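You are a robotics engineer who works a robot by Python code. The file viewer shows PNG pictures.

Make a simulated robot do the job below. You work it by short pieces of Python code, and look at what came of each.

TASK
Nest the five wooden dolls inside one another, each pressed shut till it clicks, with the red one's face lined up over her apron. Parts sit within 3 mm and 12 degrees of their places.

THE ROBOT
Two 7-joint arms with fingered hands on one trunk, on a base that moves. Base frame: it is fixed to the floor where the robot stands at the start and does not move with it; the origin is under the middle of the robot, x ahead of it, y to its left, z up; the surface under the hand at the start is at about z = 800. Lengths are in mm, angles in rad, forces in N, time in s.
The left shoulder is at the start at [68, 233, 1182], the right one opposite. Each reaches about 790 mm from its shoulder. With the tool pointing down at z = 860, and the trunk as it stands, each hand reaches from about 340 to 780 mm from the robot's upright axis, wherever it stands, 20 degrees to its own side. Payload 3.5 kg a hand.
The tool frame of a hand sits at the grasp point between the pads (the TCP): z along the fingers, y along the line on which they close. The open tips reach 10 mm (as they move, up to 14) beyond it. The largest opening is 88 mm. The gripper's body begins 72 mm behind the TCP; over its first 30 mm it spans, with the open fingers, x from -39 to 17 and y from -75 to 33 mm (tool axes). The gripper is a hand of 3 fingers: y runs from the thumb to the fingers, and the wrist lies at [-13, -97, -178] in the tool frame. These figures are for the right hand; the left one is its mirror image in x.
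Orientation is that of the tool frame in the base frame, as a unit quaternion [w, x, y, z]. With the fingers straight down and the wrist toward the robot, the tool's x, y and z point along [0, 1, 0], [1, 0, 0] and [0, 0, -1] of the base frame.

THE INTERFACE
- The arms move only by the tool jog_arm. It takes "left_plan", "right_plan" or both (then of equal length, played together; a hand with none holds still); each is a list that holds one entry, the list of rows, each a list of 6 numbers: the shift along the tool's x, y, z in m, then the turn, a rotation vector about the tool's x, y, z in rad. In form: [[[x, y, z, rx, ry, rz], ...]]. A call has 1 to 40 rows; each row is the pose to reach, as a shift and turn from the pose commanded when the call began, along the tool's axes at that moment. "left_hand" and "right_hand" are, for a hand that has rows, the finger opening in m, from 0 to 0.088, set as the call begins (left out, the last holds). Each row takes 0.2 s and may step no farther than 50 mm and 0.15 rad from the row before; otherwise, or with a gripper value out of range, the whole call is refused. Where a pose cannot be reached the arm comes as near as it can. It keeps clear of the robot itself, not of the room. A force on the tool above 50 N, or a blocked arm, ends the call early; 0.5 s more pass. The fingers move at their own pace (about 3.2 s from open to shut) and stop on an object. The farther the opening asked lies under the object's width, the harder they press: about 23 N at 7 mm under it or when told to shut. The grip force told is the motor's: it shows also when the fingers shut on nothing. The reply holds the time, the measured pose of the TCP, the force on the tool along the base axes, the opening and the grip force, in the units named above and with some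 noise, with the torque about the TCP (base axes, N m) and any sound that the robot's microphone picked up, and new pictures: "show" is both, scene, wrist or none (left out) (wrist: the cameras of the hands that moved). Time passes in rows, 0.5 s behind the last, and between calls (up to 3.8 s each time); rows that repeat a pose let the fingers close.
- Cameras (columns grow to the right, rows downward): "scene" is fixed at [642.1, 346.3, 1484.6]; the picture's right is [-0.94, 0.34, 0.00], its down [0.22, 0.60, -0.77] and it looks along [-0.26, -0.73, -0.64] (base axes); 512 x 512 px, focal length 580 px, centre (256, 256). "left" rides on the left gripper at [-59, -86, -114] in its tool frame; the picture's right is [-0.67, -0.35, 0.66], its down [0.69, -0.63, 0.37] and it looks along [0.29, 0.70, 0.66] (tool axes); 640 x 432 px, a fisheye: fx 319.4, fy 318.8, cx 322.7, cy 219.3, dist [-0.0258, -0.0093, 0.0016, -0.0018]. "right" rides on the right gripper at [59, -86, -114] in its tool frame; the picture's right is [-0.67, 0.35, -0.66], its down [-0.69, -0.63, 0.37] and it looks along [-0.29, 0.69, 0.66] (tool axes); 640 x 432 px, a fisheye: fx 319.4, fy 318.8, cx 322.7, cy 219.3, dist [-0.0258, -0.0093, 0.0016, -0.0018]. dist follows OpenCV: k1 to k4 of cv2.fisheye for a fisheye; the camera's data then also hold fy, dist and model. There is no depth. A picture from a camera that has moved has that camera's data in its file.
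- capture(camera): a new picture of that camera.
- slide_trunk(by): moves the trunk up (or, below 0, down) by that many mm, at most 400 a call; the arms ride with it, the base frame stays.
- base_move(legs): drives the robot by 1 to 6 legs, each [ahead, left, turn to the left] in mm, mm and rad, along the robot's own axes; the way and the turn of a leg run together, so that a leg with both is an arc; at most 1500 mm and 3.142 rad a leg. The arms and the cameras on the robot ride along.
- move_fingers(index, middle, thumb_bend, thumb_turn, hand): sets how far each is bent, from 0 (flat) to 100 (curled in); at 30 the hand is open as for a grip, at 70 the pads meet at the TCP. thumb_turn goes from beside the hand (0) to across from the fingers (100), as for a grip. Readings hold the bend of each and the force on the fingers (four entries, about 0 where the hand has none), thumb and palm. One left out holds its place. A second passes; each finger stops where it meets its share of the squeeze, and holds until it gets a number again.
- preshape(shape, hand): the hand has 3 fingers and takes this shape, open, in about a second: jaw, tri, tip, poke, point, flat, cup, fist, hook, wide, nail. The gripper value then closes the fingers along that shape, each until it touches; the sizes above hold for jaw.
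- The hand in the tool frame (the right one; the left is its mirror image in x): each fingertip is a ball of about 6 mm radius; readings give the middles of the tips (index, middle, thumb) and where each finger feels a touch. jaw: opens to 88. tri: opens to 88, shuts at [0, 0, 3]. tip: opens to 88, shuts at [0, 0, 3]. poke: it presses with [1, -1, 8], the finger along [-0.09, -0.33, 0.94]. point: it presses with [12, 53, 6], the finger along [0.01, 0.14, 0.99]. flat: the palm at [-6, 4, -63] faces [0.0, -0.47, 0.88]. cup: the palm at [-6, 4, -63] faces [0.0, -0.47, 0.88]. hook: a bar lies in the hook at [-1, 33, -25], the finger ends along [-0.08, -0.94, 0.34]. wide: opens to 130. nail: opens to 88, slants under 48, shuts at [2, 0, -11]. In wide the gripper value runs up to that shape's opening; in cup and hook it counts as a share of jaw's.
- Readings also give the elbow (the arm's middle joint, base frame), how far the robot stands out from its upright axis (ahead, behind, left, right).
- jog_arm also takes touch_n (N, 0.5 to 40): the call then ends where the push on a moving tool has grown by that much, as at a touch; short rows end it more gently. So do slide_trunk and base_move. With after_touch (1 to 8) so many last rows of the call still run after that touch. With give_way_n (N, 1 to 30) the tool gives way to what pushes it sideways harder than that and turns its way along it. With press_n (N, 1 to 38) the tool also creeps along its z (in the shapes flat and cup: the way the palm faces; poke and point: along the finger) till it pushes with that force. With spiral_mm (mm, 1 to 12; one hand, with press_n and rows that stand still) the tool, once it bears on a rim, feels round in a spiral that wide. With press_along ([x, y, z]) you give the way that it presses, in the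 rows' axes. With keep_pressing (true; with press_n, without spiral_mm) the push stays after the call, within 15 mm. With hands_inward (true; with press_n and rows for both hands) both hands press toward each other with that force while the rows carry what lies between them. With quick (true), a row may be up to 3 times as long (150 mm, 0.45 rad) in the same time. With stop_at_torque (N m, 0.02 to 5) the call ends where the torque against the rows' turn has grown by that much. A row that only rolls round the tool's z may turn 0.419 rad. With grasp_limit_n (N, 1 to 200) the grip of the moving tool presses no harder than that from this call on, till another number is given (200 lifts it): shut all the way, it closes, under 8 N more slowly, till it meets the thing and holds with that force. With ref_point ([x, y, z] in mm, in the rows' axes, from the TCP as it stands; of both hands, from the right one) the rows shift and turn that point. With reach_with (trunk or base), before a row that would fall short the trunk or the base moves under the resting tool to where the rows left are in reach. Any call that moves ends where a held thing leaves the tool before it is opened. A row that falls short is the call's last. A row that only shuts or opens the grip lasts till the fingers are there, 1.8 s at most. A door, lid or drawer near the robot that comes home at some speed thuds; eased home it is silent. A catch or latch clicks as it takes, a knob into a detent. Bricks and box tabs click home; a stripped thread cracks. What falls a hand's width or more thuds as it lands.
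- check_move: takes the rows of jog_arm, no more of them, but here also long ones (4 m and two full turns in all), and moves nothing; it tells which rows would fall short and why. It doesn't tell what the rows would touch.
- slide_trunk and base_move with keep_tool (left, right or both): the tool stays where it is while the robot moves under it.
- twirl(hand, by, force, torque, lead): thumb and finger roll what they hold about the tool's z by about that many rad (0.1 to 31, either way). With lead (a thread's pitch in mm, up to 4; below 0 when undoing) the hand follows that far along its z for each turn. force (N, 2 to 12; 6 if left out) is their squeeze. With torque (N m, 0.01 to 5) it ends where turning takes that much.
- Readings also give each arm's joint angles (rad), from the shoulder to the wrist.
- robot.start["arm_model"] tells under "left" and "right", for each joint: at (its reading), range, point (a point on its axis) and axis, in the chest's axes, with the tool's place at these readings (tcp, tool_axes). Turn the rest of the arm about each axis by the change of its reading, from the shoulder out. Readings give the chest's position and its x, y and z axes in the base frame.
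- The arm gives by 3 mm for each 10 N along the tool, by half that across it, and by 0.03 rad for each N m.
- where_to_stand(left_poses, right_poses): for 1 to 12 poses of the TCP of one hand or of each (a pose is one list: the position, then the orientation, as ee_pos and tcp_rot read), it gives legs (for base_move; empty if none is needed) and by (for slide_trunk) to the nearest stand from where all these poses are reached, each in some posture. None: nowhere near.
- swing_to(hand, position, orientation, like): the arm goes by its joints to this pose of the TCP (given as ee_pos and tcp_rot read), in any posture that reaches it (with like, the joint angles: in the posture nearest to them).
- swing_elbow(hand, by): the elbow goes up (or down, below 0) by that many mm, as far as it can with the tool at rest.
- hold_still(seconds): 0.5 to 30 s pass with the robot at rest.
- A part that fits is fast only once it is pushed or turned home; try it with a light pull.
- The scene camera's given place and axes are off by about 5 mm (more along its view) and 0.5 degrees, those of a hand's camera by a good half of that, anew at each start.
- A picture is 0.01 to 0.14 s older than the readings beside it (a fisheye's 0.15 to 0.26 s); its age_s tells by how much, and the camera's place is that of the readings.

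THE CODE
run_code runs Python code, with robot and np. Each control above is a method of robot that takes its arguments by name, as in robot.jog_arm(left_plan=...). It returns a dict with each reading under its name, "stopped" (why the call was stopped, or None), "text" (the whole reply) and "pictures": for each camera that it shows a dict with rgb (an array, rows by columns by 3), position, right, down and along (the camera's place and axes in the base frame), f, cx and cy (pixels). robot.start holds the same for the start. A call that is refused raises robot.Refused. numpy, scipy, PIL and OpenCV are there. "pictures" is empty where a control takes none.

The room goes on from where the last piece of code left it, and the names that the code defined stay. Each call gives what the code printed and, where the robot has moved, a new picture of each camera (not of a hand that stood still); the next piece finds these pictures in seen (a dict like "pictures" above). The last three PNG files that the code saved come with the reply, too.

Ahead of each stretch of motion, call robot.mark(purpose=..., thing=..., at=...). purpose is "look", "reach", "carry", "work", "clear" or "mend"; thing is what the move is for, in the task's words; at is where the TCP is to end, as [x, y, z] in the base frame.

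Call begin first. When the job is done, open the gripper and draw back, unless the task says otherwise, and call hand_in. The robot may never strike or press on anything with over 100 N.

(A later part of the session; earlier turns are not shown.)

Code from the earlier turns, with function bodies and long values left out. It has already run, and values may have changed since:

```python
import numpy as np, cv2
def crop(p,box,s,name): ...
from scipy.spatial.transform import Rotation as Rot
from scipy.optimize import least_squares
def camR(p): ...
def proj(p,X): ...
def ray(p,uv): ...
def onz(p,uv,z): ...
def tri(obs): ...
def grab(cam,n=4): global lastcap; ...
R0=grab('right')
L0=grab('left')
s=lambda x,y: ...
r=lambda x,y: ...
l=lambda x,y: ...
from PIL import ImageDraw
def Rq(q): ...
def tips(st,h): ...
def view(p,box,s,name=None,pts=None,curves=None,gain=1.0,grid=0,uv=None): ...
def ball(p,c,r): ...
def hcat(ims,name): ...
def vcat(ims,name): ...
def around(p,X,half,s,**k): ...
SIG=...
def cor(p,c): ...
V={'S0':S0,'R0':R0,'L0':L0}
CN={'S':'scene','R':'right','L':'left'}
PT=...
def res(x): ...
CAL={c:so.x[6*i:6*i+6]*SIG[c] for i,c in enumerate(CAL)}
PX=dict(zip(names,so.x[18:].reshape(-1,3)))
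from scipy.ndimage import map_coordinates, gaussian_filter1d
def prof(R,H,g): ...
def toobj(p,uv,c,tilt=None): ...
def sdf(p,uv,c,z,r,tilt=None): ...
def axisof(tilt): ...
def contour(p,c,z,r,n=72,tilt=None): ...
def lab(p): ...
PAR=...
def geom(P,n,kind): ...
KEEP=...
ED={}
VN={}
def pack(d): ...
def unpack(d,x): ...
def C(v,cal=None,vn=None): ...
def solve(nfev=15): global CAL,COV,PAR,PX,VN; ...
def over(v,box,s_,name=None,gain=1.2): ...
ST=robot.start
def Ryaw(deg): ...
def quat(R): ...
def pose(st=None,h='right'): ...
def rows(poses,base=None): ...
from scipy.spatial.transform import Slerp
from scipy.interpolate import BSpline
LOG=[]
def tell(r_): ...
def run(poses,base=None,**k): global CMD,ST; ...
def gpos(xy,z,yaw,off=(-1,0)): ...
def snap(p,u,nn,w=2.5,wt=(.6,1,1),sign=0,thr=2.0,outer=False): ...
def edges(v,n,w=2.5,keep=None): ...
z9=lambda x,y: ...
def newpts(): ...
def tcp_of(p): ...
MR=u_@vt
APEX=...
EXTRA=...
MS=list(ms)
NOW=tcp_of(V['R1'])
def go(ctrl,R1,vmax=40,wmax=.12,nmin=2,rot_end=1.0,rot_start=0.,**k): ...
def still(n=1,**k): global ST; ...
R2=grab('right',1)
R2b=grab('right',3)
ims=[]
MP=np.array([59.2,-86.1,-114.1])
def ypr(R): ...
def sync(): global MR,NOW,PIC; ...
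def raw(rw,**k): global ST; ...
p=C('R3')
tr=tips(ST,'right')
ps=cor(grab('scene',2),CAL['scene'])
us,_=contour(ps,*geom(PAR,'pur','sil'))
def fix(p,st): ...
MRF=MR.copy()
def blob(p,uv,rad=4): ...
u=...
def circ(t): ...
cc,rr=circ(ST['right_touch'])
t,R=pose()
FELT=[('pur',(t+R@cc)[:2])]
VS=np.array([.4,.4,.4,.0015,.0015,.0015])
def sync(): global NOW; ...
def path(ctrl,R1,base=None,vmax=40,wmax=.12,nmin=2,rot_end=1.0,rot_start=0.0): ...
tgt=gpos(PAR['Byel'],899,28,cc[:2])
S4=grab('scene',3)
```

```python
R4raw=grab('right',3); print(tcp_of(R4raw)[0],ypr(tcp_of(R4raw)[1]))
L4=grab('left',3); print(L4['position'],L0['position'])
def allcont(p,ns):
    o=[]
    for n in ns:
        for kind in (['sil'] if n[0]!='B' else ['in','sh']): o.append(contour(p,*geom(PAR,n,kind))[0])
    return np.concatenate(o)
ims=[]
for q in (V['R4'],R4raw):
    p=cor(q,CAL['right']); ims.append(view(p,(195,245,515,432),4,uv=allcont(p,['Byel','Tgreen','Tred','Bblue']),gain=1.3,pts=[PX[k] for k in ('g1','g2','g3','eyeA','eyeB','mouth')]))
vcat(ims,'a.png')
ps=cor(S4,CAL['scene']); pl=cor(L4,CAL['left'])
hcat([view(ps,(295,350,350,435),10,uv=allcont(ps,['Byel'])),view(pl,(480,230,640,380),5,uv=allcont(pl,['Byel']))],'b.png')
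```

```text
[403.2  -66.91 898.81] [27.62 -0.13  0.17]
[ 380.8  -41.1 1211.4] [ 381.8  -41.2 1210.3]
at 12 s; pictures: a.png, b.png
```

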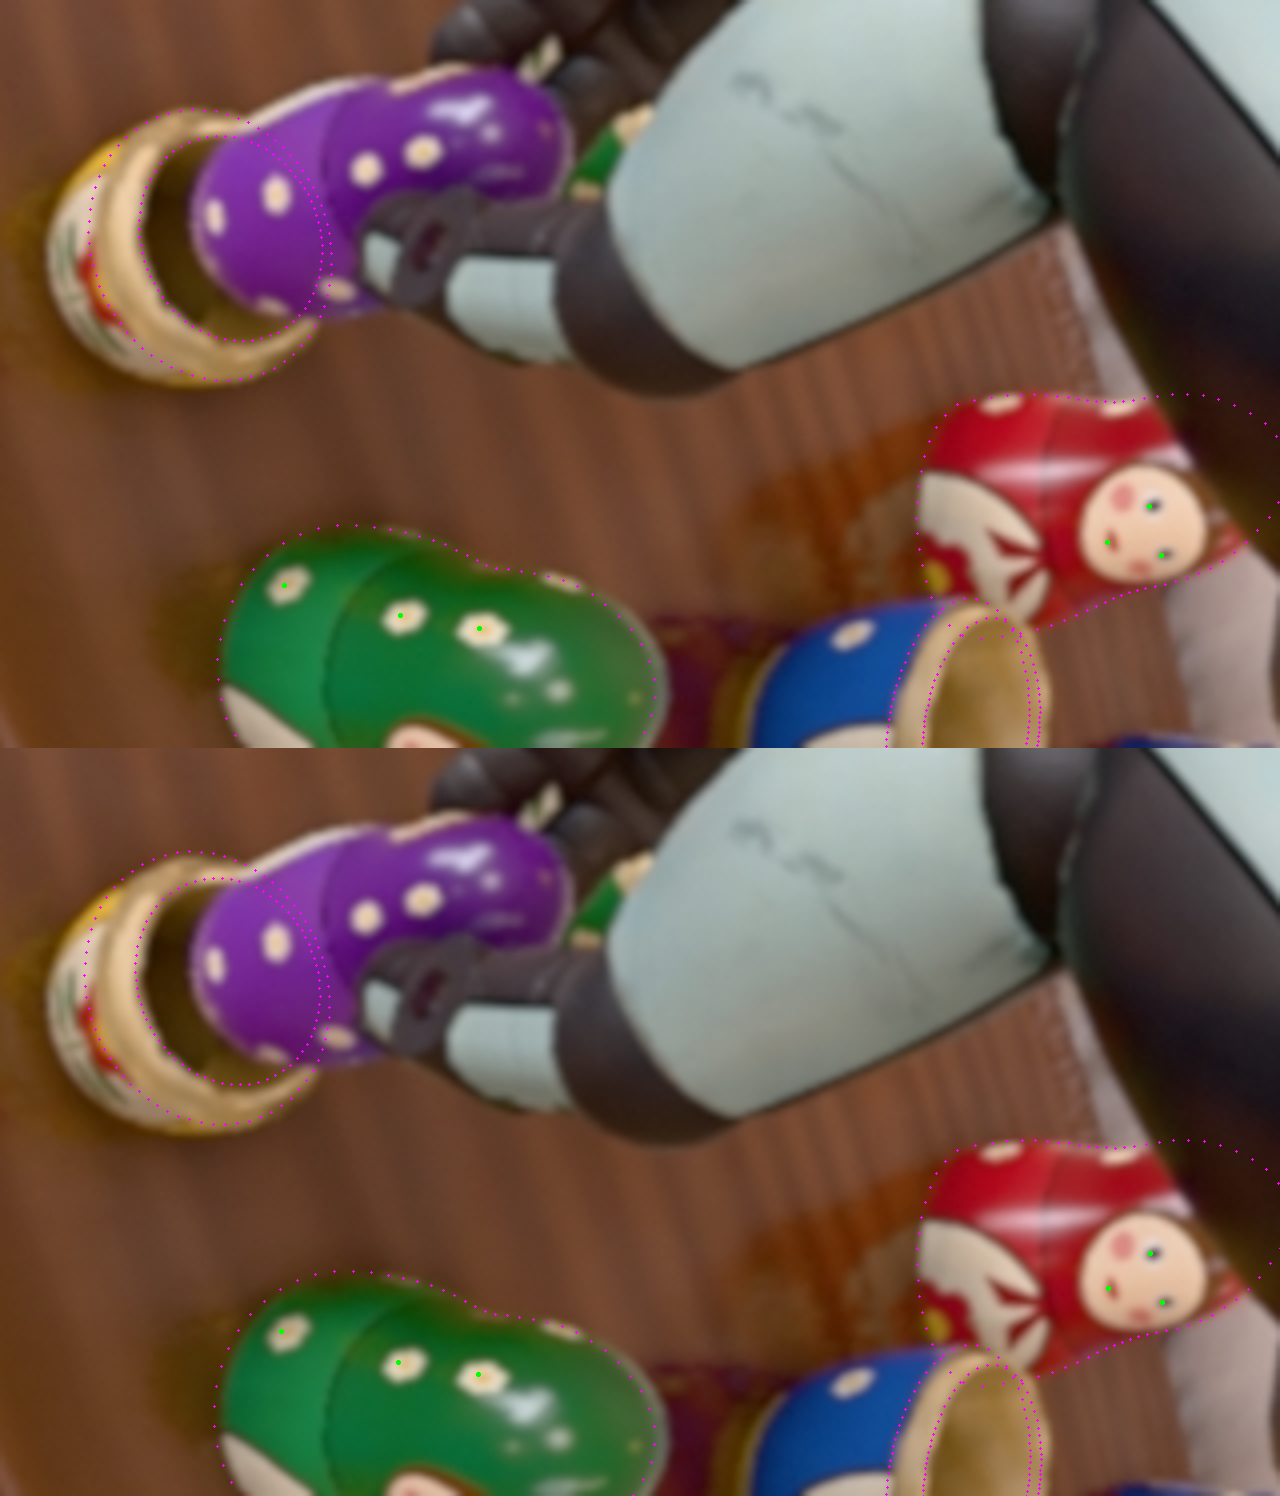

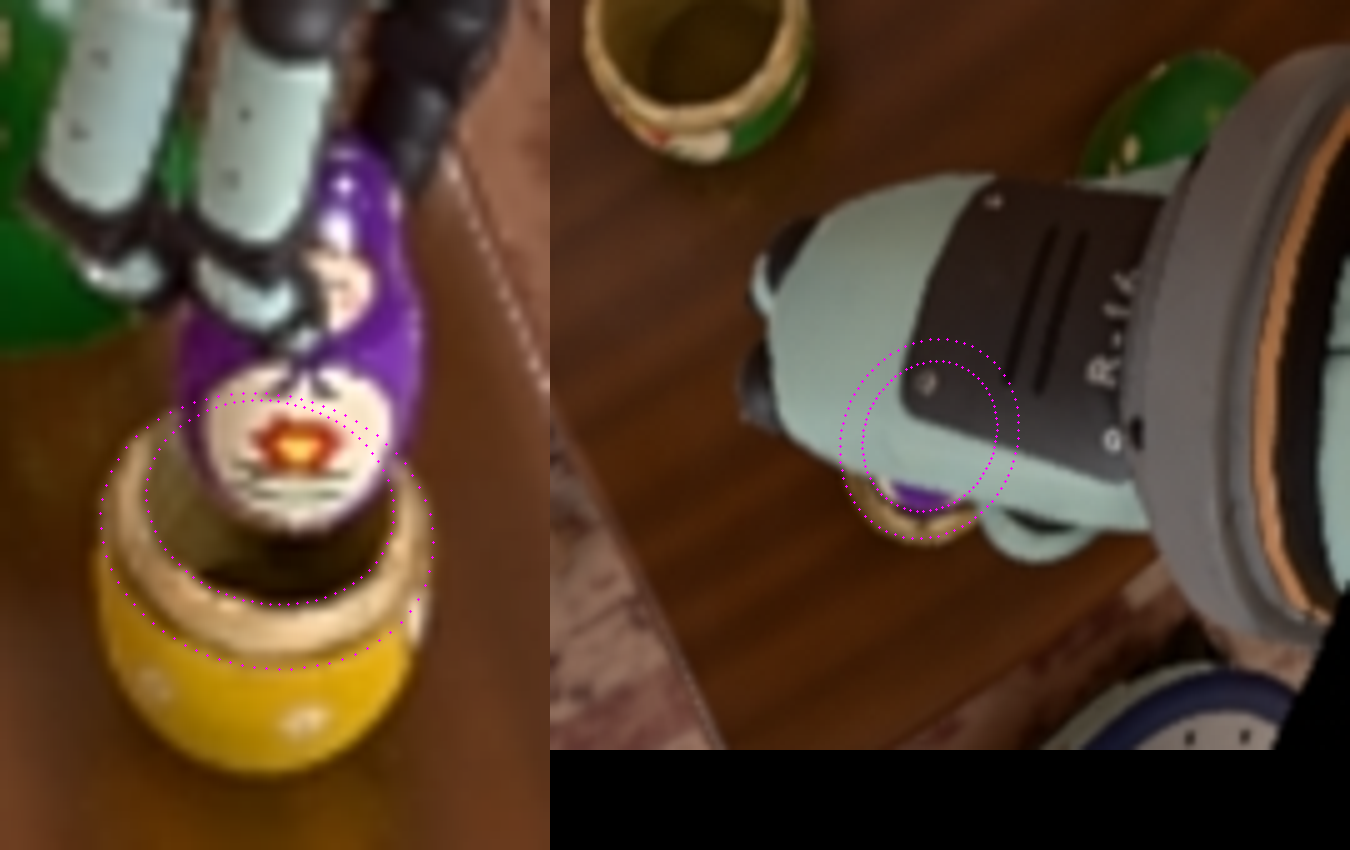

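```python
def mix(p,st):
    a=fix(p,st); q=dict(a); q['position']=(a['position']+p['position'])/2
    u_,_,vt=np.linalg.svd(camR(a)+camR(p)); q['right'],q['down'],q['along']=u_@vt; return q
def rawpose(p,st,m):
    q=dict(p); t,R=pose(st); q['position']=t+R@m[1]; q['right'],q['down'],q['along']=m[0]@R.T; return q
V['R0']=mix(R0,robot.start); V['R1']=mix(rawpose(V['R1'],LOG[0],MS[1]),LOG[0]); V['R3']=mix(rawpose(V['R3'],LOG[2],MS[3]),LOG[2]); V['R4']=mix(R4raw,ST)
VS=np.array([.55,.55,.55,.0015,.0015,.0015]); VN={}
def fingerish(p,uv):
    L=lab(p); v=np.stack([map_coordinates(L[...,k],[uv[:,1],uv[:,0]],order=1,mode='nearest') for k in range(3)],-1)
    ch=np.hypot(v[:,1],v[:,2]); return ((ch<11)&(v[:,0]<45))|((v[:,1]<0)&(ch<17))
def hue(p,uv):
    L=lab(p); v=np.stack([map_coordinates(L[...,k],[uv[:,1],uv[:,0]],order=1,mode='nearest') for k in range(3)],-1)
    return v[:,0],np.hypot(v[:,1],v[:,2]),np.degrees(np.arctan2(v[:,2],v[:,1]))%360
for n in ('g1','g2','g3','bb'):
    u=proj(C('R4'),PX[n])[0]; PT[n]['R4']=blob(V['R4'],u,6.5); print(n,u,PT[n]['R4'])
z4=lambda x,y:(195+x/4-.5,245+y/4-.5)
PT['eyeA']['R4']=z4(1153,505);PT['eyeB']['R4']=z4(1165,554);PT['mouth']['R4']=z4(1112,541)
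APEX.append(('R4','Tgreen',z4(634,697)))
KEEP[('R4','Byel')]=lambda e:(e[:,0]<240)|((e[:,1]>328)&(e[:,0]<270))|((e[:,1]<281)&(e[:,0]<246))
for w in (3,1.5):
    for n in ('Byel','Tgreen'): ED.update(edges('R4',n,w,KEEP.get(('R4',n))))
    print(solve(6))
for k in PAR: print(k,PAR[k])
print({c:CAL[c]/SIG[c] for c in CAL},{v:VN[v]/VS for v in VN})
def held(cams,z,r_,c0,tilt0=(0,0),ws=(4,2.5,1.5),keeps=None,pri=None,sz=1.5,name='a.png'):
    x=np.r_[c0,tilt0].astype(float); x0=x.copy()
    for w in ws:
        E=[]
        for i,p in enumerate(cams):
            fish=p.get('model')=='fisheye'; u,nn=contour(p,x[:3],z,r_,120,x[3:]); e,ok=snap(p,u,nn,w if fish else max(w/2,1.2),outer=fish)
            k=3 if fish else 1.5
            ok&=~fingerish(p,e+k*nn)&~fingerish(p,e-k*nn)&~fingerish(p,e)
            if keeps and keeps[i]: ok&=keeps[i](e)
            E.append(e[ok])
        def res(x):
            o=[(x-x0)/[4,4,sz,.1,.1]]
            for p,e in zip(cams,E):
                q=sdf(p,e,x[:3],z,r_,x[3:])/.5; o.append(np.sign(q)*np.sqrt(np.log1p(q*q))*.5)
            if pri is not None:
                a=axisof(x[3:]); o.append((x[:3]+a*(pri[2]-x[2])/a[2]-pri)[:2]/.8)
            return np.concatenate(o)
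        so=least_squares(res,x,x_scale=[1,1,1,.02,.02]); x=so.x
    print('base',x[:3],'tilt deg',np.degrees(x[3:]),'sd',np.sqrt(np.diag(np.linalg.inv(so.jac.T@so.jac)))*[1,1,1,57,57],[len(e) for e in E])
    ims=[]
    for p,e in zip(cams,E):
        u,_=contour(p,x[:3],z,r_,120,x[3:]); lo=u.min(0).astype(int)-14; hi=u.max(0).astype(int)+14; s_=int(max(2,720//max(hi-lo))); box=(*lo,*hi)
        im=view(p,box,s_,uv=e,gain=1.2); ImageDraw.Draw(im).line([tuple(a) for a in (np.r_[u,u[:1]]+.5-lo)*s_],fill=(0,255,255)); ims.append(im)
    hcat(ims,name); return x
cc,rr=circ(ST['right_touch']); t,R=pose(); print(cc,t+R@cc)
x=held([C('R4'),cor(S4,CAL['scene'])],*prof(*PAR['pur'][2:],PAR['gp']),t+R@[cc[0],cc[1],50],pri=t+R@cc,keeps=[lambda e:e[:,1]>262,lambda e:e[:,1]>368])
```

```text
g1 [314.23 401.33] [315.44 402.45]
g2 [294.45 398.25] [295.57 398.95]
g3 [265.2  390.64] [266.77 391.18]
bb [406.59 403.31] [407.81 403.25]
171.63982495055495
167.04608109076827
zt [801.34]
g [0.98 0.93 0.83 0.75 0.74 0.74 0.68 0.69]
Tred [ 616.81 -276.88   41.92  106.48]
Tblue [ 630.34 -457.5    35.36   89.6 ]
Tgreen [ 402.06 -155.43   28.8    73.14]
Tyel [ 377.46 -255.33   22.35   57.88]
pur [ 684.88 -122.54   11.77   62.56]
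gp [1.24 1.35 1.35 1.27 1.12 1.08 1.14 1.24]
Bred [ 390.29 -395.21   36.43   67.56]
Bblue [ 497.71 -260.57   29.73   57.48]
Bgreen [518.97 -87.63  23.27  47.62]
Byel [402.76 -67.78  16.65  38.28]
lip [2.8  6.03]
{'scene': array([-1.04,  0.93, -0.64,  0.38,  0.08, -0.24]), 'right': array([-0.57, -0.12,  0.28, -0.91, -0.86, -0.44]), 'left': array([ 1.36, -0.59, -1.52, -0.09, -0.65,  0.35])} {'R0': array([ 0.11,  0.  ,  0.19, -0.11, -0.35,  0.48]), 'L0': array([ 0.31, -0.13, -0.23, -0.04, -0.25,  0.13]), 'R1': array([-1.14, -0.13,  0.26, -0.19,  0.36, -0.28]), 'R3': array([ 1.15,  0.47, -0.47,  0.28, -0.22,  0.05]), 'R4': array([-0.25, -0.36,  0.06, -0.32, -0.11, -0.41])}
[ 0.3  -0.23  3.57] [401.97 -65.82 896.53]
base [401.06 -67.08 849.81] tilt deg [0.47 0.46] sd [0.33 0.25 0.44 0.69 0.79] [75, 82]
at 12 s; pictures: a.png
```

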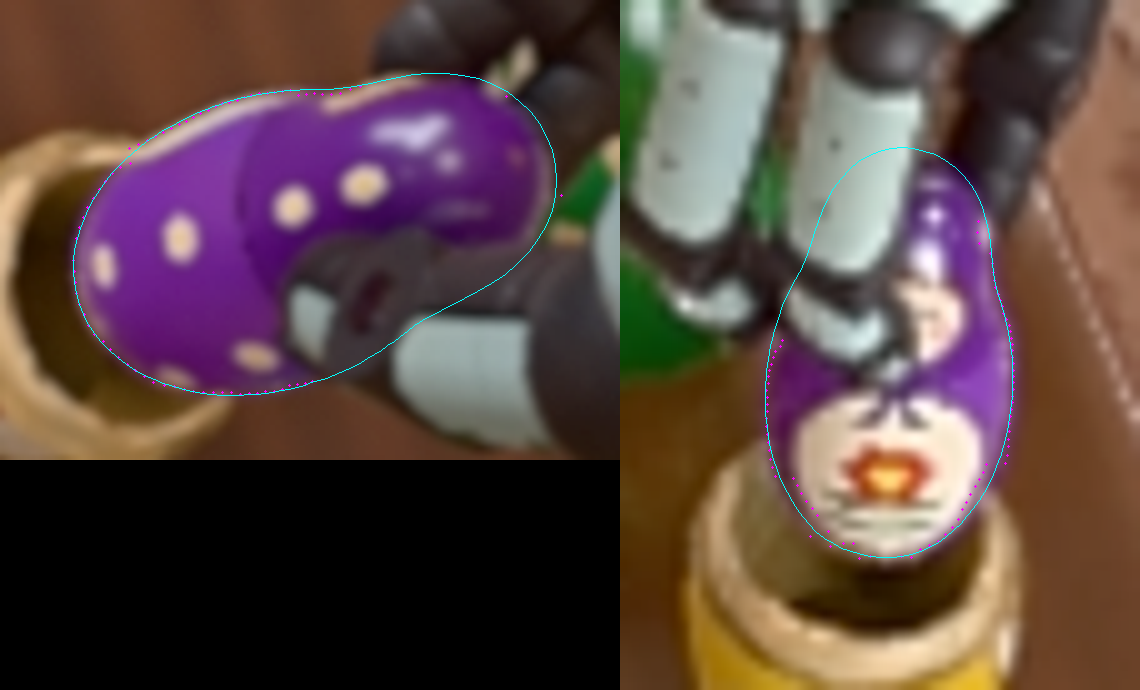

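```python
def down(dxy,zs,R1=None,nl=2,**k):
    p0,Ra=pose(); R1=Ra if R1 is None else R1; S=Slerp([0,1],Rot.from_matrix([Ra,R1]))
    pp=[(p0+np.r_[np.array(dxy)*min(1,(i+1)/nl),-z],S(min(1,(i+1)/nl)).as_matrix()) for i,z in enumerate(zs)]
    r_=run(pp,**k); sync(); return r_
robot.mark(purpose='carry',thing='purple doll into the yellow bottom',at=(NOW[0]+[1.5,-.55,-45]).tolist())
down([1.5,-.55],[3,8,13,18,23,28,33,37,40,42,43.5,45,46.2,47.4,48.5],touch_n=2.5)
R5=mix(grab('right',3),ST); S5=grab('scene',3)
p=cor(R5,CAL['right']); ps=cor(S5,CAL['scene'])
hcat([view(p,(205,225,360,360),5,uv=allcont(p,['Byel']),gain=1.3),view(ps,(295,360,350,435),9,uv=allcont(ps,['Byel']))],'a.png')
```

```text
t 14.9 stop stopped in row 14 (right hand): the force on the tool changed by as much as was asked; the commanded pose now lies on the row's line, as far along as the tool got pos [404.9 -66.6 855.3] yaw,ty,tx [27.48 -0.28  0.23] F [-0.2, -1.2, 0.5] M [0.01, 0.02, -0.01]
   open 14.9 grip 10.0 ff [5.9, 5.1, 0.0, 0.0, 10.0, 0.0] tips [[4.6, 12.2, 3.4], [-8.9, 11.2, 2.9], [-0.2, -14.7, 2.0]] elbow [258.7, -401.1, 1003.3]
   > right_touch: [[4.1, 8.9, 3.8], [-5.9, 8.6, 4.8], [0.5, -11.0, 2.7]]
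   > right joints allow a turn about the tool's z of: [0.873, -5.236]
   > stopped in row 14 (right hand): the force on the tool changed by as much as was asked; the commanded pose now lies on the row's line, as far along as the tool got
at 15 s; pictures: scene, right, a.png
```

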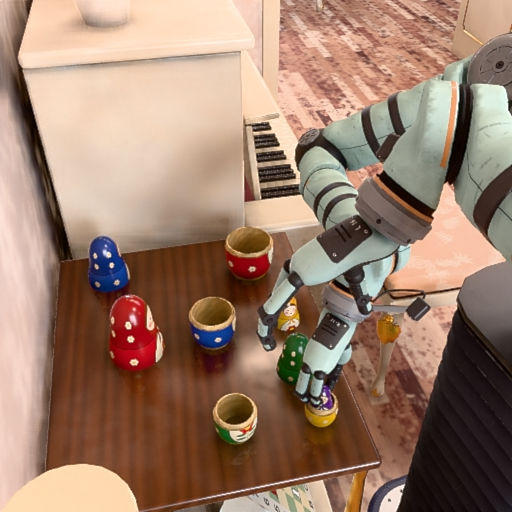

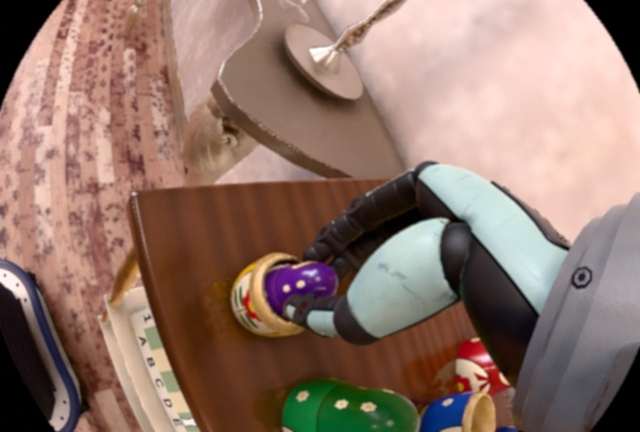

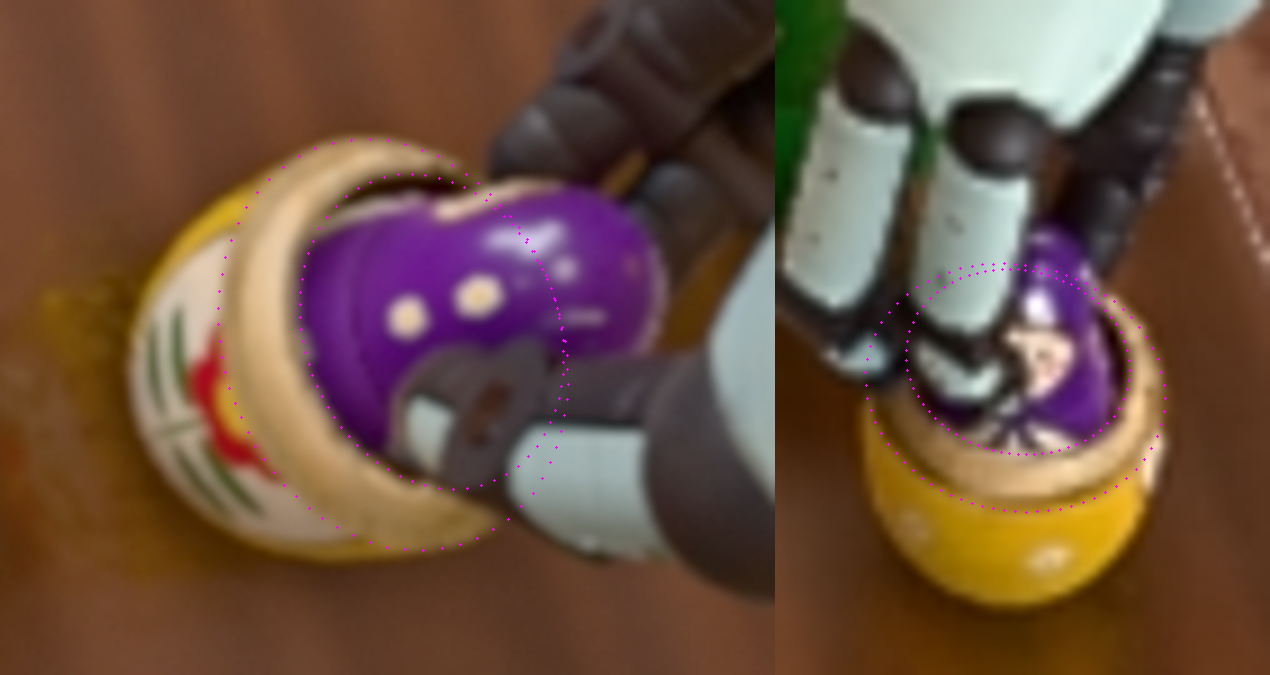

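```python
def release(op,dz,wait=2):
    p0,Ra=pose(); n=max(3,int(np.ceil(dz/14))); t=np.arange(1,n+1)/n
    pp=[(p0,Ra)]*wait+[(p0+[0,0,dz*u],Ra) for u in (3*t**2-2*t**3)*.5+.5*t**2]
    r_=run(pp,right_hand=op); sync(); return r_
robot.mark(purpose='clear',thing='purple doll',at=(NOW[0]+[0,0,35]).tolist())
release(.054,35)
zt=PAR['zt'][0]
tgt=gpos(PAR['Tyel'],zt+.53*PAR['Tyel'][3]+3.2,15,(-1.0,-1))
robot.mark(purpose='reach',thing='yellow top',at=tgt.tolist())
go([NOW[0]+[0,-15,32],[tgt[0],tgt[1],935],tgt+[0,0,35],tgt],15,vmax=38,rot_end=.75)
V['R6']=mix(grab('right',3),ST); S6=grab('scene',3)
p=C('R6'); ps=cor(S6,CAL['scene'])
hcat([view(p,(225,215,380,360),5,uv=allcont(p,['Tyel']),gain=1.3),view(ps,(260,280,350,435),6,uv=allcont(ps,['Byel','Tyel']))],'a.png')
t,R=pose(); print(R.T@(np.r_[PAR['Tyel'][:2],t[2]-3]-t))
```

```text
t 17.6 stop None pos [405.3 -67.7 890. ] yaw,ty,tx [27.58 -0.12  0.2 ] F [1.1, -0.7, 0.5] M [0.01, 0.01, 0.0]
   open 54.9 grip 0.0 ff [0.0, 0.0, 0.1, 0.0, 0.0, 0.0] tips [[5.1, 33.0, 3.4], [-8.4, 32.4, 3.7], [-0.6, -34.3, 3.1]] elbow [269.5, -401.2, 1018.3]
   > right joints allow a turn about the tool's z of: [0.698, -2.967]
rows 15 to [ 378.17 -254.1   835.22]
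t 21.7 stop None pos [ 379.3 -254.2  836. ] yaw,ty,tx [15.11  0.14 -0.18] F [0.5, 0.8, -0.7] M [-0.01, 0.02, 0.02]
   open 54.9 grip 0.1 ff [0.0, 0.0, 0.0, 0.1, 0.0, 0.1] tips [[5.1, 33.0, 3.4], [-8.4, 32.4, 3.7], [-0.6, -34.3, 3.1]] elbow [124.8, -520.6, 1075.0]
   > right joints allow a turn about the tool's z of: [1.047, -5.061]
[-0.6  -2.06  3.01]
at 22 s; pictures: scene, right, a.png
```

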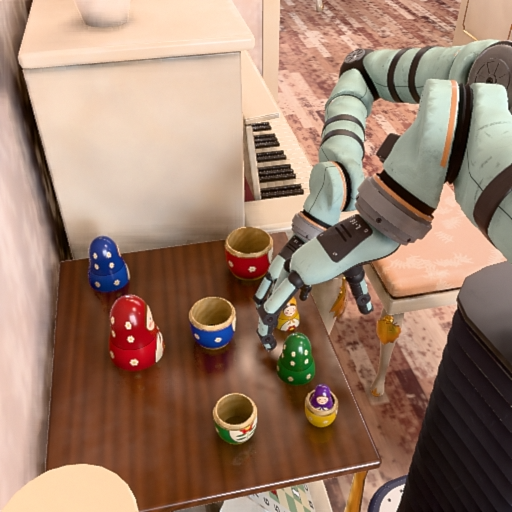

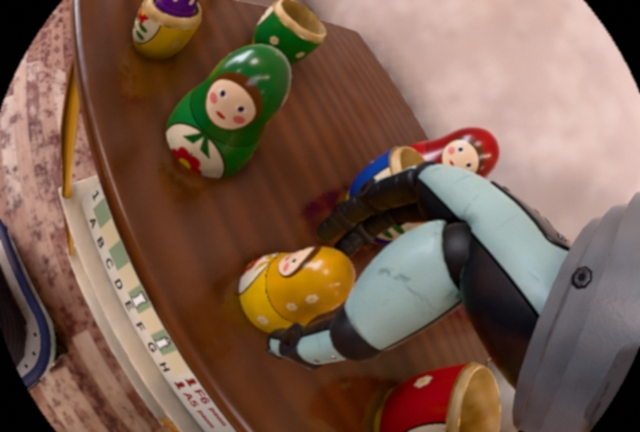

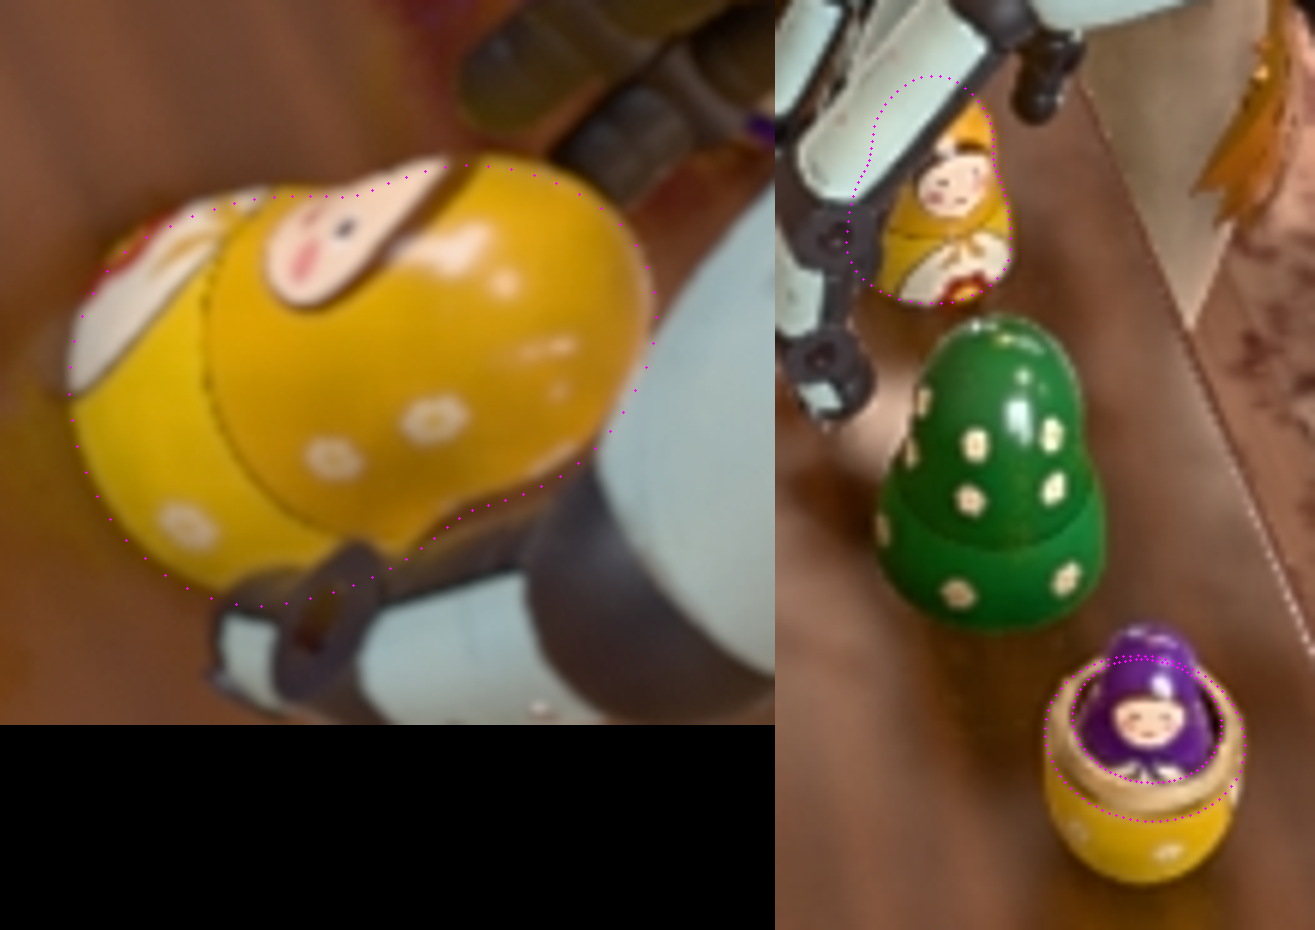

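```python
def nofinger(v,extra=None):
    def f(e):
        ok=np.ones(len(e),bool)
        for d in ((0,0),(3,0),(-3,0),(0,3),(0,-3)): ok&=~fingerish(V[v],e+d)
        return ok&(extra(e) if extra else True)
    return f
KEEP[('R6','Tyel')]=nofinger('R6',lambda e:(e[:,0]<268)|((e[:,1]<262)&(e[:,0]<330))|((e[:,1]<282)&(e[:,0]>350)))
KEEP[('R6','Tgreen')]=lambda e:e[:,1]>62
for w in (3.5,1.5):
    for n in ('Tyel','Tgreen','Bred'): ED.update(edges('R6',n,w if n[0]=='T' else 2,KEEP.get(('R6',n))))
    print(solve(5))
for k in PAR: print(k,PAR[k])
print({c:CAL[c]/SIG[c] for c in CAL},{v:VN[v]/VS for v in VN})
raw([[0.0003,0,0,0,0,0]]*6,right_hand=0.0,grasp_limit_n=20)
cc,rr=circ(ST['right_touch']); t,R=pose(); print(cc,rr,t+R@cc)
R7=mix(grab('right',3),ST); p=cor(R7,CAL['right'])
view(p,(225,215,380,360),5,'a.png',uv=allcont(p,['Tyel']),gain=1.3)
```

```text
179.57308689351885
178.3706739269478
zt [801.35]
g [0.98 0.93 0.82 0.75 0.74 0.75 0.68 0.67]
Tred [ 616.83 -276.72   41.9   106.47]
Tblue [ 630.22 -457.2    35.37   89.58]
Tgreen [ 402.24 -155.19   28.7    73.16]
Tyel [ 377.69 -254.99   22.34   57.54]
pur [ 684.86 -122.49   11.74   62.62]
gp [1.24 1.35 1.35 1.27 1.13 1.08 1.14 1.24]
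Bred [ 390.36 -394.96   36.41   67.42]
Bblue [ 497.8  -260.38   29.7    57.43]
Bgreen [519.08 -87.5   23.24  47.71]
Byel [402.97 -67.64  16.63  38.38]
lip [2.82 5.95]
{'scene': array([-1.06,  0.88, -0.57,  0.45,  0.07, -0.27]), 'right': array([-0.53, -0.09,  0.31, -0.9 , -0.71, -0.62]), 'left': array([ 1.36, -0.64, -1.44, -0.12, -0.67,  0.23])} {'R0': array([-0.22, -0.34,  0.43, -0.11, -0.42,  0.5 ]), 'L0': array([ 0.31, -0.15, -0.22, -0.04, -0.25,  0.09]), 'R1': array([-1.12, -0.23,  0.29, -0.22,  0.34, -0.26]), 'R3': array([ 1.15,  0.34, -0.44,  0.22, -0.22,  0.04]), 'R4': array([-0.1 , -0.72,  0.22, -0.43, -0.34, -0.36]), 'R6': array([ 0.17,  0.93, -0.45,  0.2 ,  0.37, -0.16])}
t 24.8 stop None pos [ 378.6 -253.3  836.4] yaw,ty,tx [15.11  0.14 -0.18] F [-0.4, 0.1, 0.3] M [-0.01, 0.02, -0.02]
   open 20.9 grip 18.8 ff [9.9, 5.7, 0.0, 0.0, 16.3, 0.0] tips [[5.9, 16.7, 3.4], [-9.8, 16.2, 2.5], [0.1, -20.8, 1.5]] elbow [128.1, -518.3, 1072.5]
   > left_mean force: [-0.1, 0.12, 0.1]
   > right_mean force: [-0.06, 0.15, 0.64]
   > right_touch: [[3.8, 12.7, 3.8], [-9.0, 11.7, 3.8], [0.6, -17.6, 2.7]]
   > right joints allow a turn about the tool's z of: [1.047, -5.061]
[-1.49 -2.06  3.43] 15.678639708235204 [ 376.99 -255.28  832.98]
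at 25 s; pictures: scene, right, a.png
```

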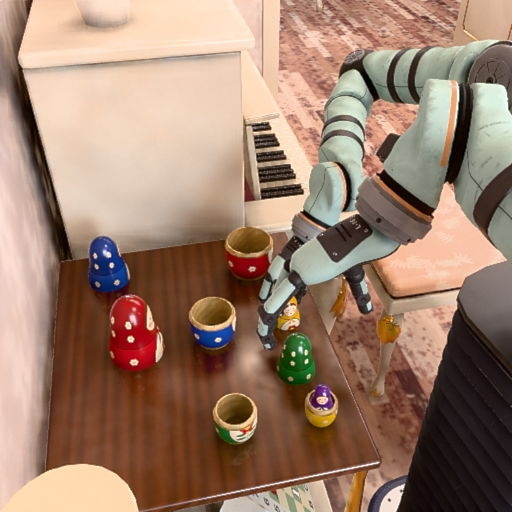

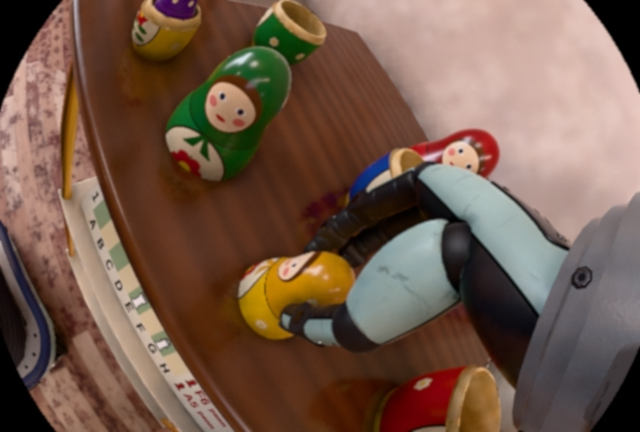

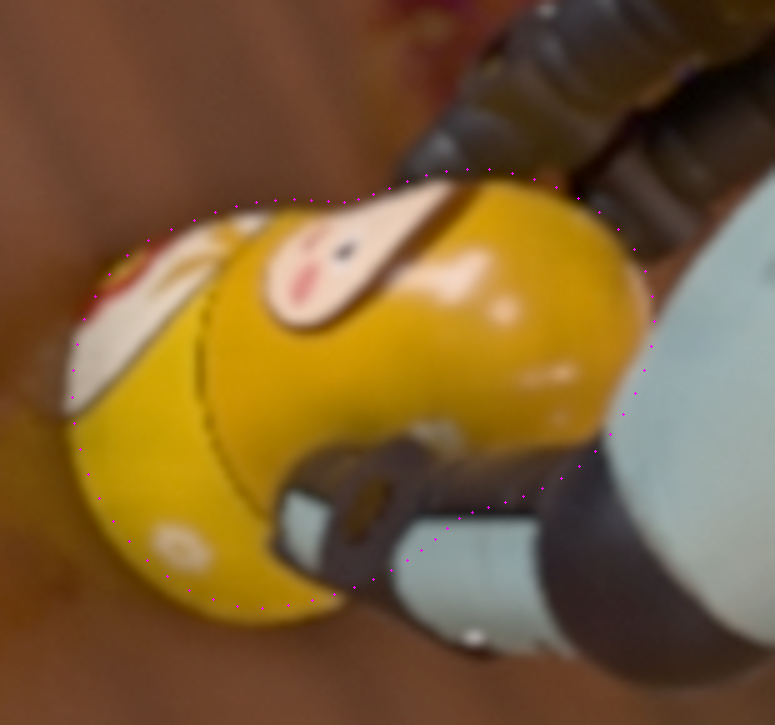

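```python
FELT.append(('Tyel',(t+R@cc)[:2]))
tgt=gpos(PAR['Byel'],887,25,cc[:2])
ctrl=[NOW[0]+[0,0,60],NOW[0]+[2,15,105],[tgt[0],tgt[1]-5,942],tgt+[0,0,30],tgt]
print(np.array([p for p,_ in path(ctrl,Ryaw(25),NOW,38)]).T)
robot.mark(purpose='carry',thing='yellow top onto the yellow bottom',at=tgt.tolist())
go(ctrl,25,vmax=38,rot_end=.8)
V['R8']=mix(grab('right',3),ST); S8=grab('scene',3)
cc,rr=circ(ST['right_touch']); t,R=pose(); print(cc,t+R@cc)
x=held([C('R8'),cor(S8,CAL['scene'])],*prof(*PAR['Tyel'][2:],PAR['g']),t+R@[cc[0],cc[1],35],pri=t+R@cc)
p=C('R8'); ps=cor(S8,CAL['scene'])
hcat([view(p,(205,225,360,360),5,uv=allcont(p,['Byel']),gain=1.3),view(ps,(295,350,350,435),9,uv=allcont(ps,['Byel']))],'b.png')
```

```text
[[ 378.6   378.64  378.83  379.55  383.54  388.58  393.44  397.84  401.55  404.17  404.21  404.21  404.21  404.21  404.21  404.21  404.21]
 [-253.28 -252.99 -251.56 -246.16 -217.47 -181.58 -146.95 -115.55  -88.62  -68.42  -66.13  -65.6   -65.46  -65.43  -65.43  -65.43  -65.43]
 [ 841.94  859.1   885.54  917.77  936.26  940.9   941.7   940.96  938.48  930.79  913.92  901.77  893.94  889.56  887.61  887.05  887.  ]]
rows 17 to [404.21 -65.43 887.  ]
t 28.4 stop None pos [403.8 -65.  885.8] yaw,ty,tx [25.16 -0.06  0.1 ] F [-0.1, 0.2, 0.3] M [0.03, -0.03, -0.01]
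   open 20.0 grip 20.2 ff [12.1, 8.3, 0.1, 0.0, 20.1, 0.0] tips [[5.9, 16.1, 2.6], [-9.8, 16.2, 2.5], [-1.5, -20.0, 2.5]] elbow [274.9, -396.6, 1024.8]
   > right_touch: [[4.3, 13.6, 2.5], [-7.7, 13.8, 4.7], [-1.2, -16.9, 3.1]]
   > right joints allow a turn about the tool's z of: [0.698, -2.967]
[-1.95 -1.02  3.43] [403.71 -67.19 882.36]
base [401.58 -68.16 850.35] tilt deg [-0.39  0.46] sd [0.19 0.16 0.24 0.41 0.51] [73, 78]
at 28 s; pictures: scene, right, a.png, b.png
```

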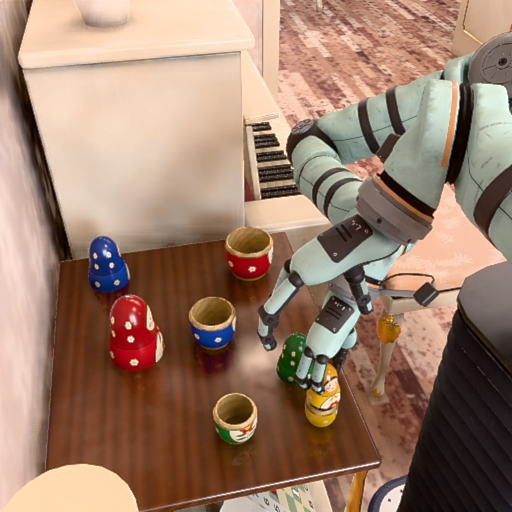

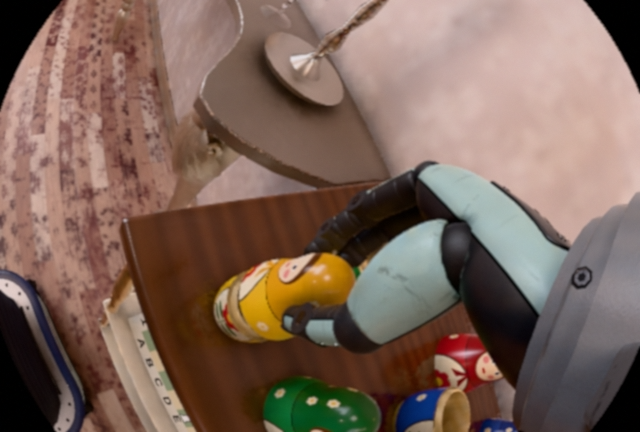

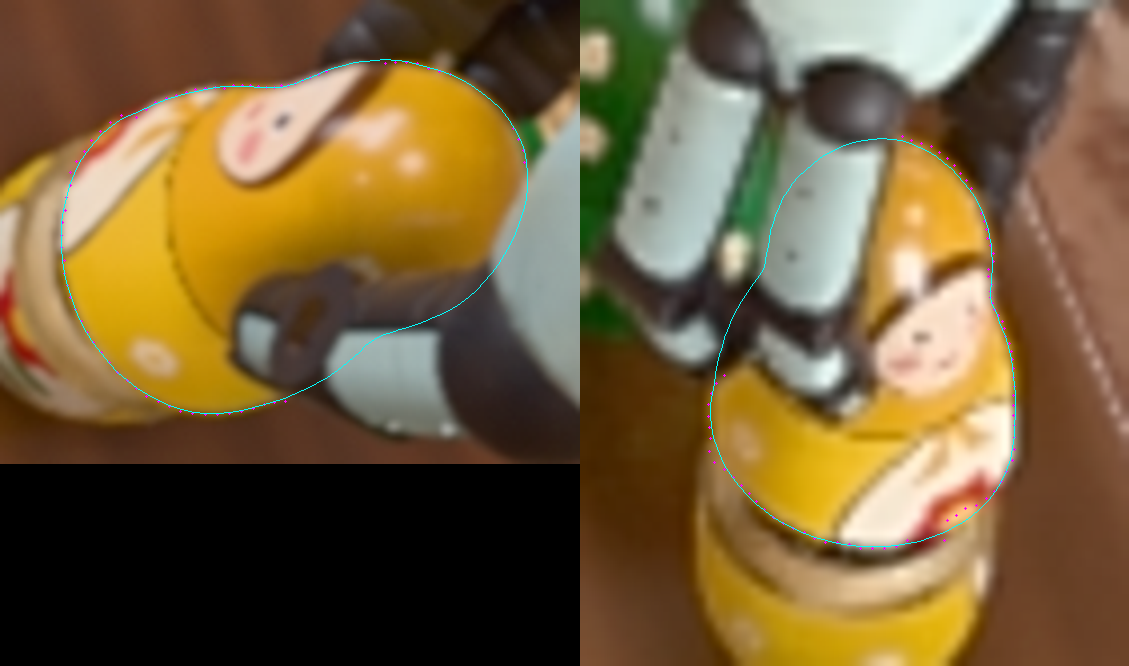

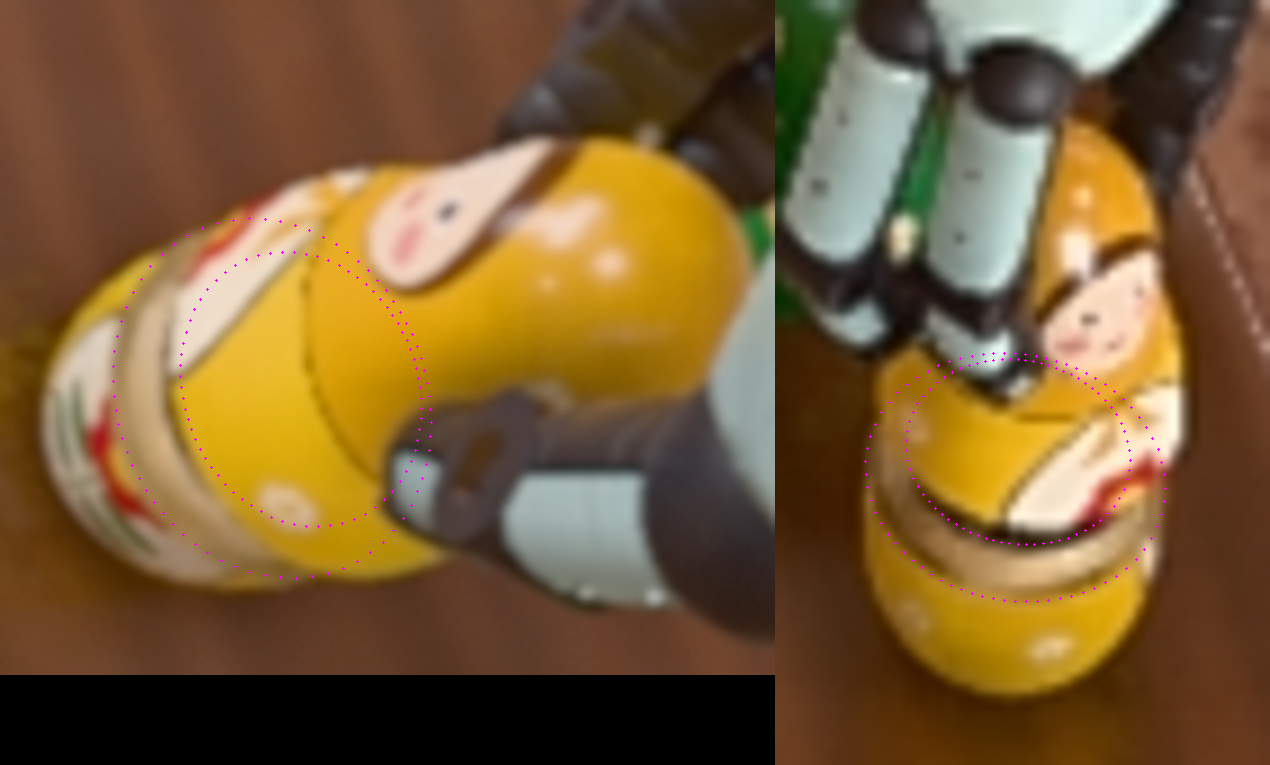

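```python
def refine(v,objs,ws=(3,1.5),keep={},kinds=('sil','sh')):
    for w in ws:
        E={}
        for n in objs: E.update({k:e for k,e in edges(v,n,w,keep.get(n)).items() if k[2] in kinds and len(e)})
        def res(x):
            p=cor(V[v],CAL[CN[v[0]]]+x*VS); o=[x]
            for (vv,n,kind),e in E.items():
                q=sdf(p,e,*geom(PAR,n,kind))/.4; o.append(np.sign(q)*np.sqrt(np.log1p(q*q))*.5)
            return np.concatenate(o)
        so=least_squares(res,VN.get(v,np.zeros(6))/VS); VN[v]=so.x*VS
    print('view shift',so.x,C(v)['position']-cor(V[v],CAL['right'])['position'],{k[1:]:(len(e),np.median(np.abs(sdf(C(v),e,*geom(PAR,*k[1:])))).round(2)) for k,e in E.items()}); return E
E=refine('R8',['Byel','Tgreen'],keep={'Byel':lambda e:e[:,0]<248})
x=held([C('R8'),cor(S8,CAL['scene'])],*prof(*PAR['Tyel'][2:],PAR['g']),x[:3],x[3:],ws=(2,1.5))
print(PAR['Byel'][:2]-x[:2])
```

```text
view shift [ 0.74 -0.64  0.52 -0.46 -0.42  0.4 ] [0.55 0.14 0.21] {('Byel', 'sh'): (22, np.float64(0.45)), ('Tgreen', 'sil'): (41, np.float64(0.41))}
base [402.06 -67.95 851.17] tilt deg [-0.34 -0.14] sd [0.19 0.15 0.23 0.4  0.5 ] [73, 78]
[0.91 0.31]
at 28 s; pictures: a.png
```

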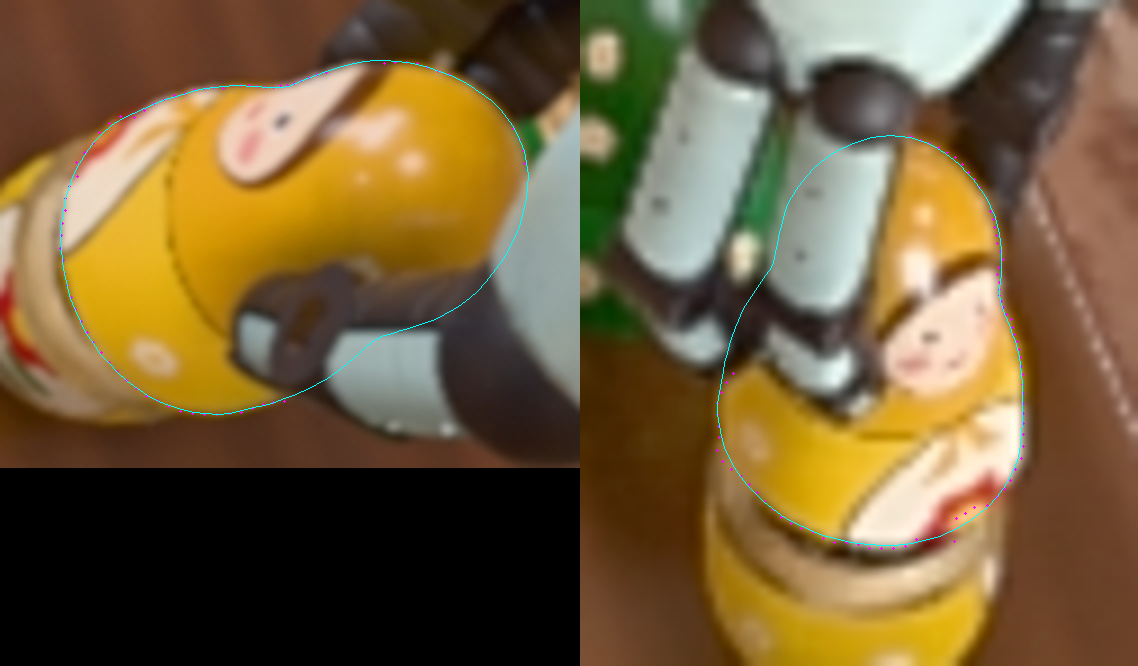

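```python
robot.mark(purpose='carry',thing='yellow top onto the yellow bottom',at=(NOW[0]+[.8,.3,-17]).tolist())
down([.8,.3],[2.5,6,9,11,12.5,14,15.5,17,18.5,20],touch_n=3)
def peek(ns,boxr=(205,215,380,360),sr=4,name='a.png'):
    global RL,SL
    RL=mix(grab('right',2),ST); SL=grab('scene',2); p=cor(RL,CAL['right']); ps=cor(SL,CAL['scene'])
    u=proj(ps,[NOW[0][0],NOW[0][1],(NOW[0][2]+820)/2])[0].astype(int)
    hcat([view(p,boxr,sr,uv=allcont(p,ns) if ns else None,gain=1.3),view(ps,(u[0]-45,u[1]-55,u[0]+45,u[1]+55),7,uv=allcont(ps,ns) if ns else None)],name)
peek([])
```

```text
t 31.0 stop stopped in row 10 (right hand): the force on the tool changed by as much as was asked; the commanded pose now lies on the row's line, as far along as the tool got pos [404.  -63.6 868.4] yaw,ty,tx [25.16 -0.06  0.1 ] F [-0.3, 0.1, -0.8] M [-0.01, -0.01, 0.01]
   open 20.1 grip 19.5 ff [12.7, 7.4, 0.0, 0.0, 19.9, 0.0] tips [[5.9, 16.1, 2.6], [-9.8, 16.2, 2.5], [0.0, -20.8, 1.8]] elbow [266.8, -398.8, 1013.6]
   > right_touch: [[4.6, 13.3, 3.4], [-8.3, 12.7, 5.4], [-0.6, -17.0, 3.1]]
   > right joints allow a turn about the tool's z of: [0.698, -3.84]
   > heard: snap
   > stopped in row 10 (right hand): the force on the tool changed by as much as was asked; the commanded pose now lies on the row's line, as far along as the tool got
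at 31 s; pictures: scene, right, a.png
```

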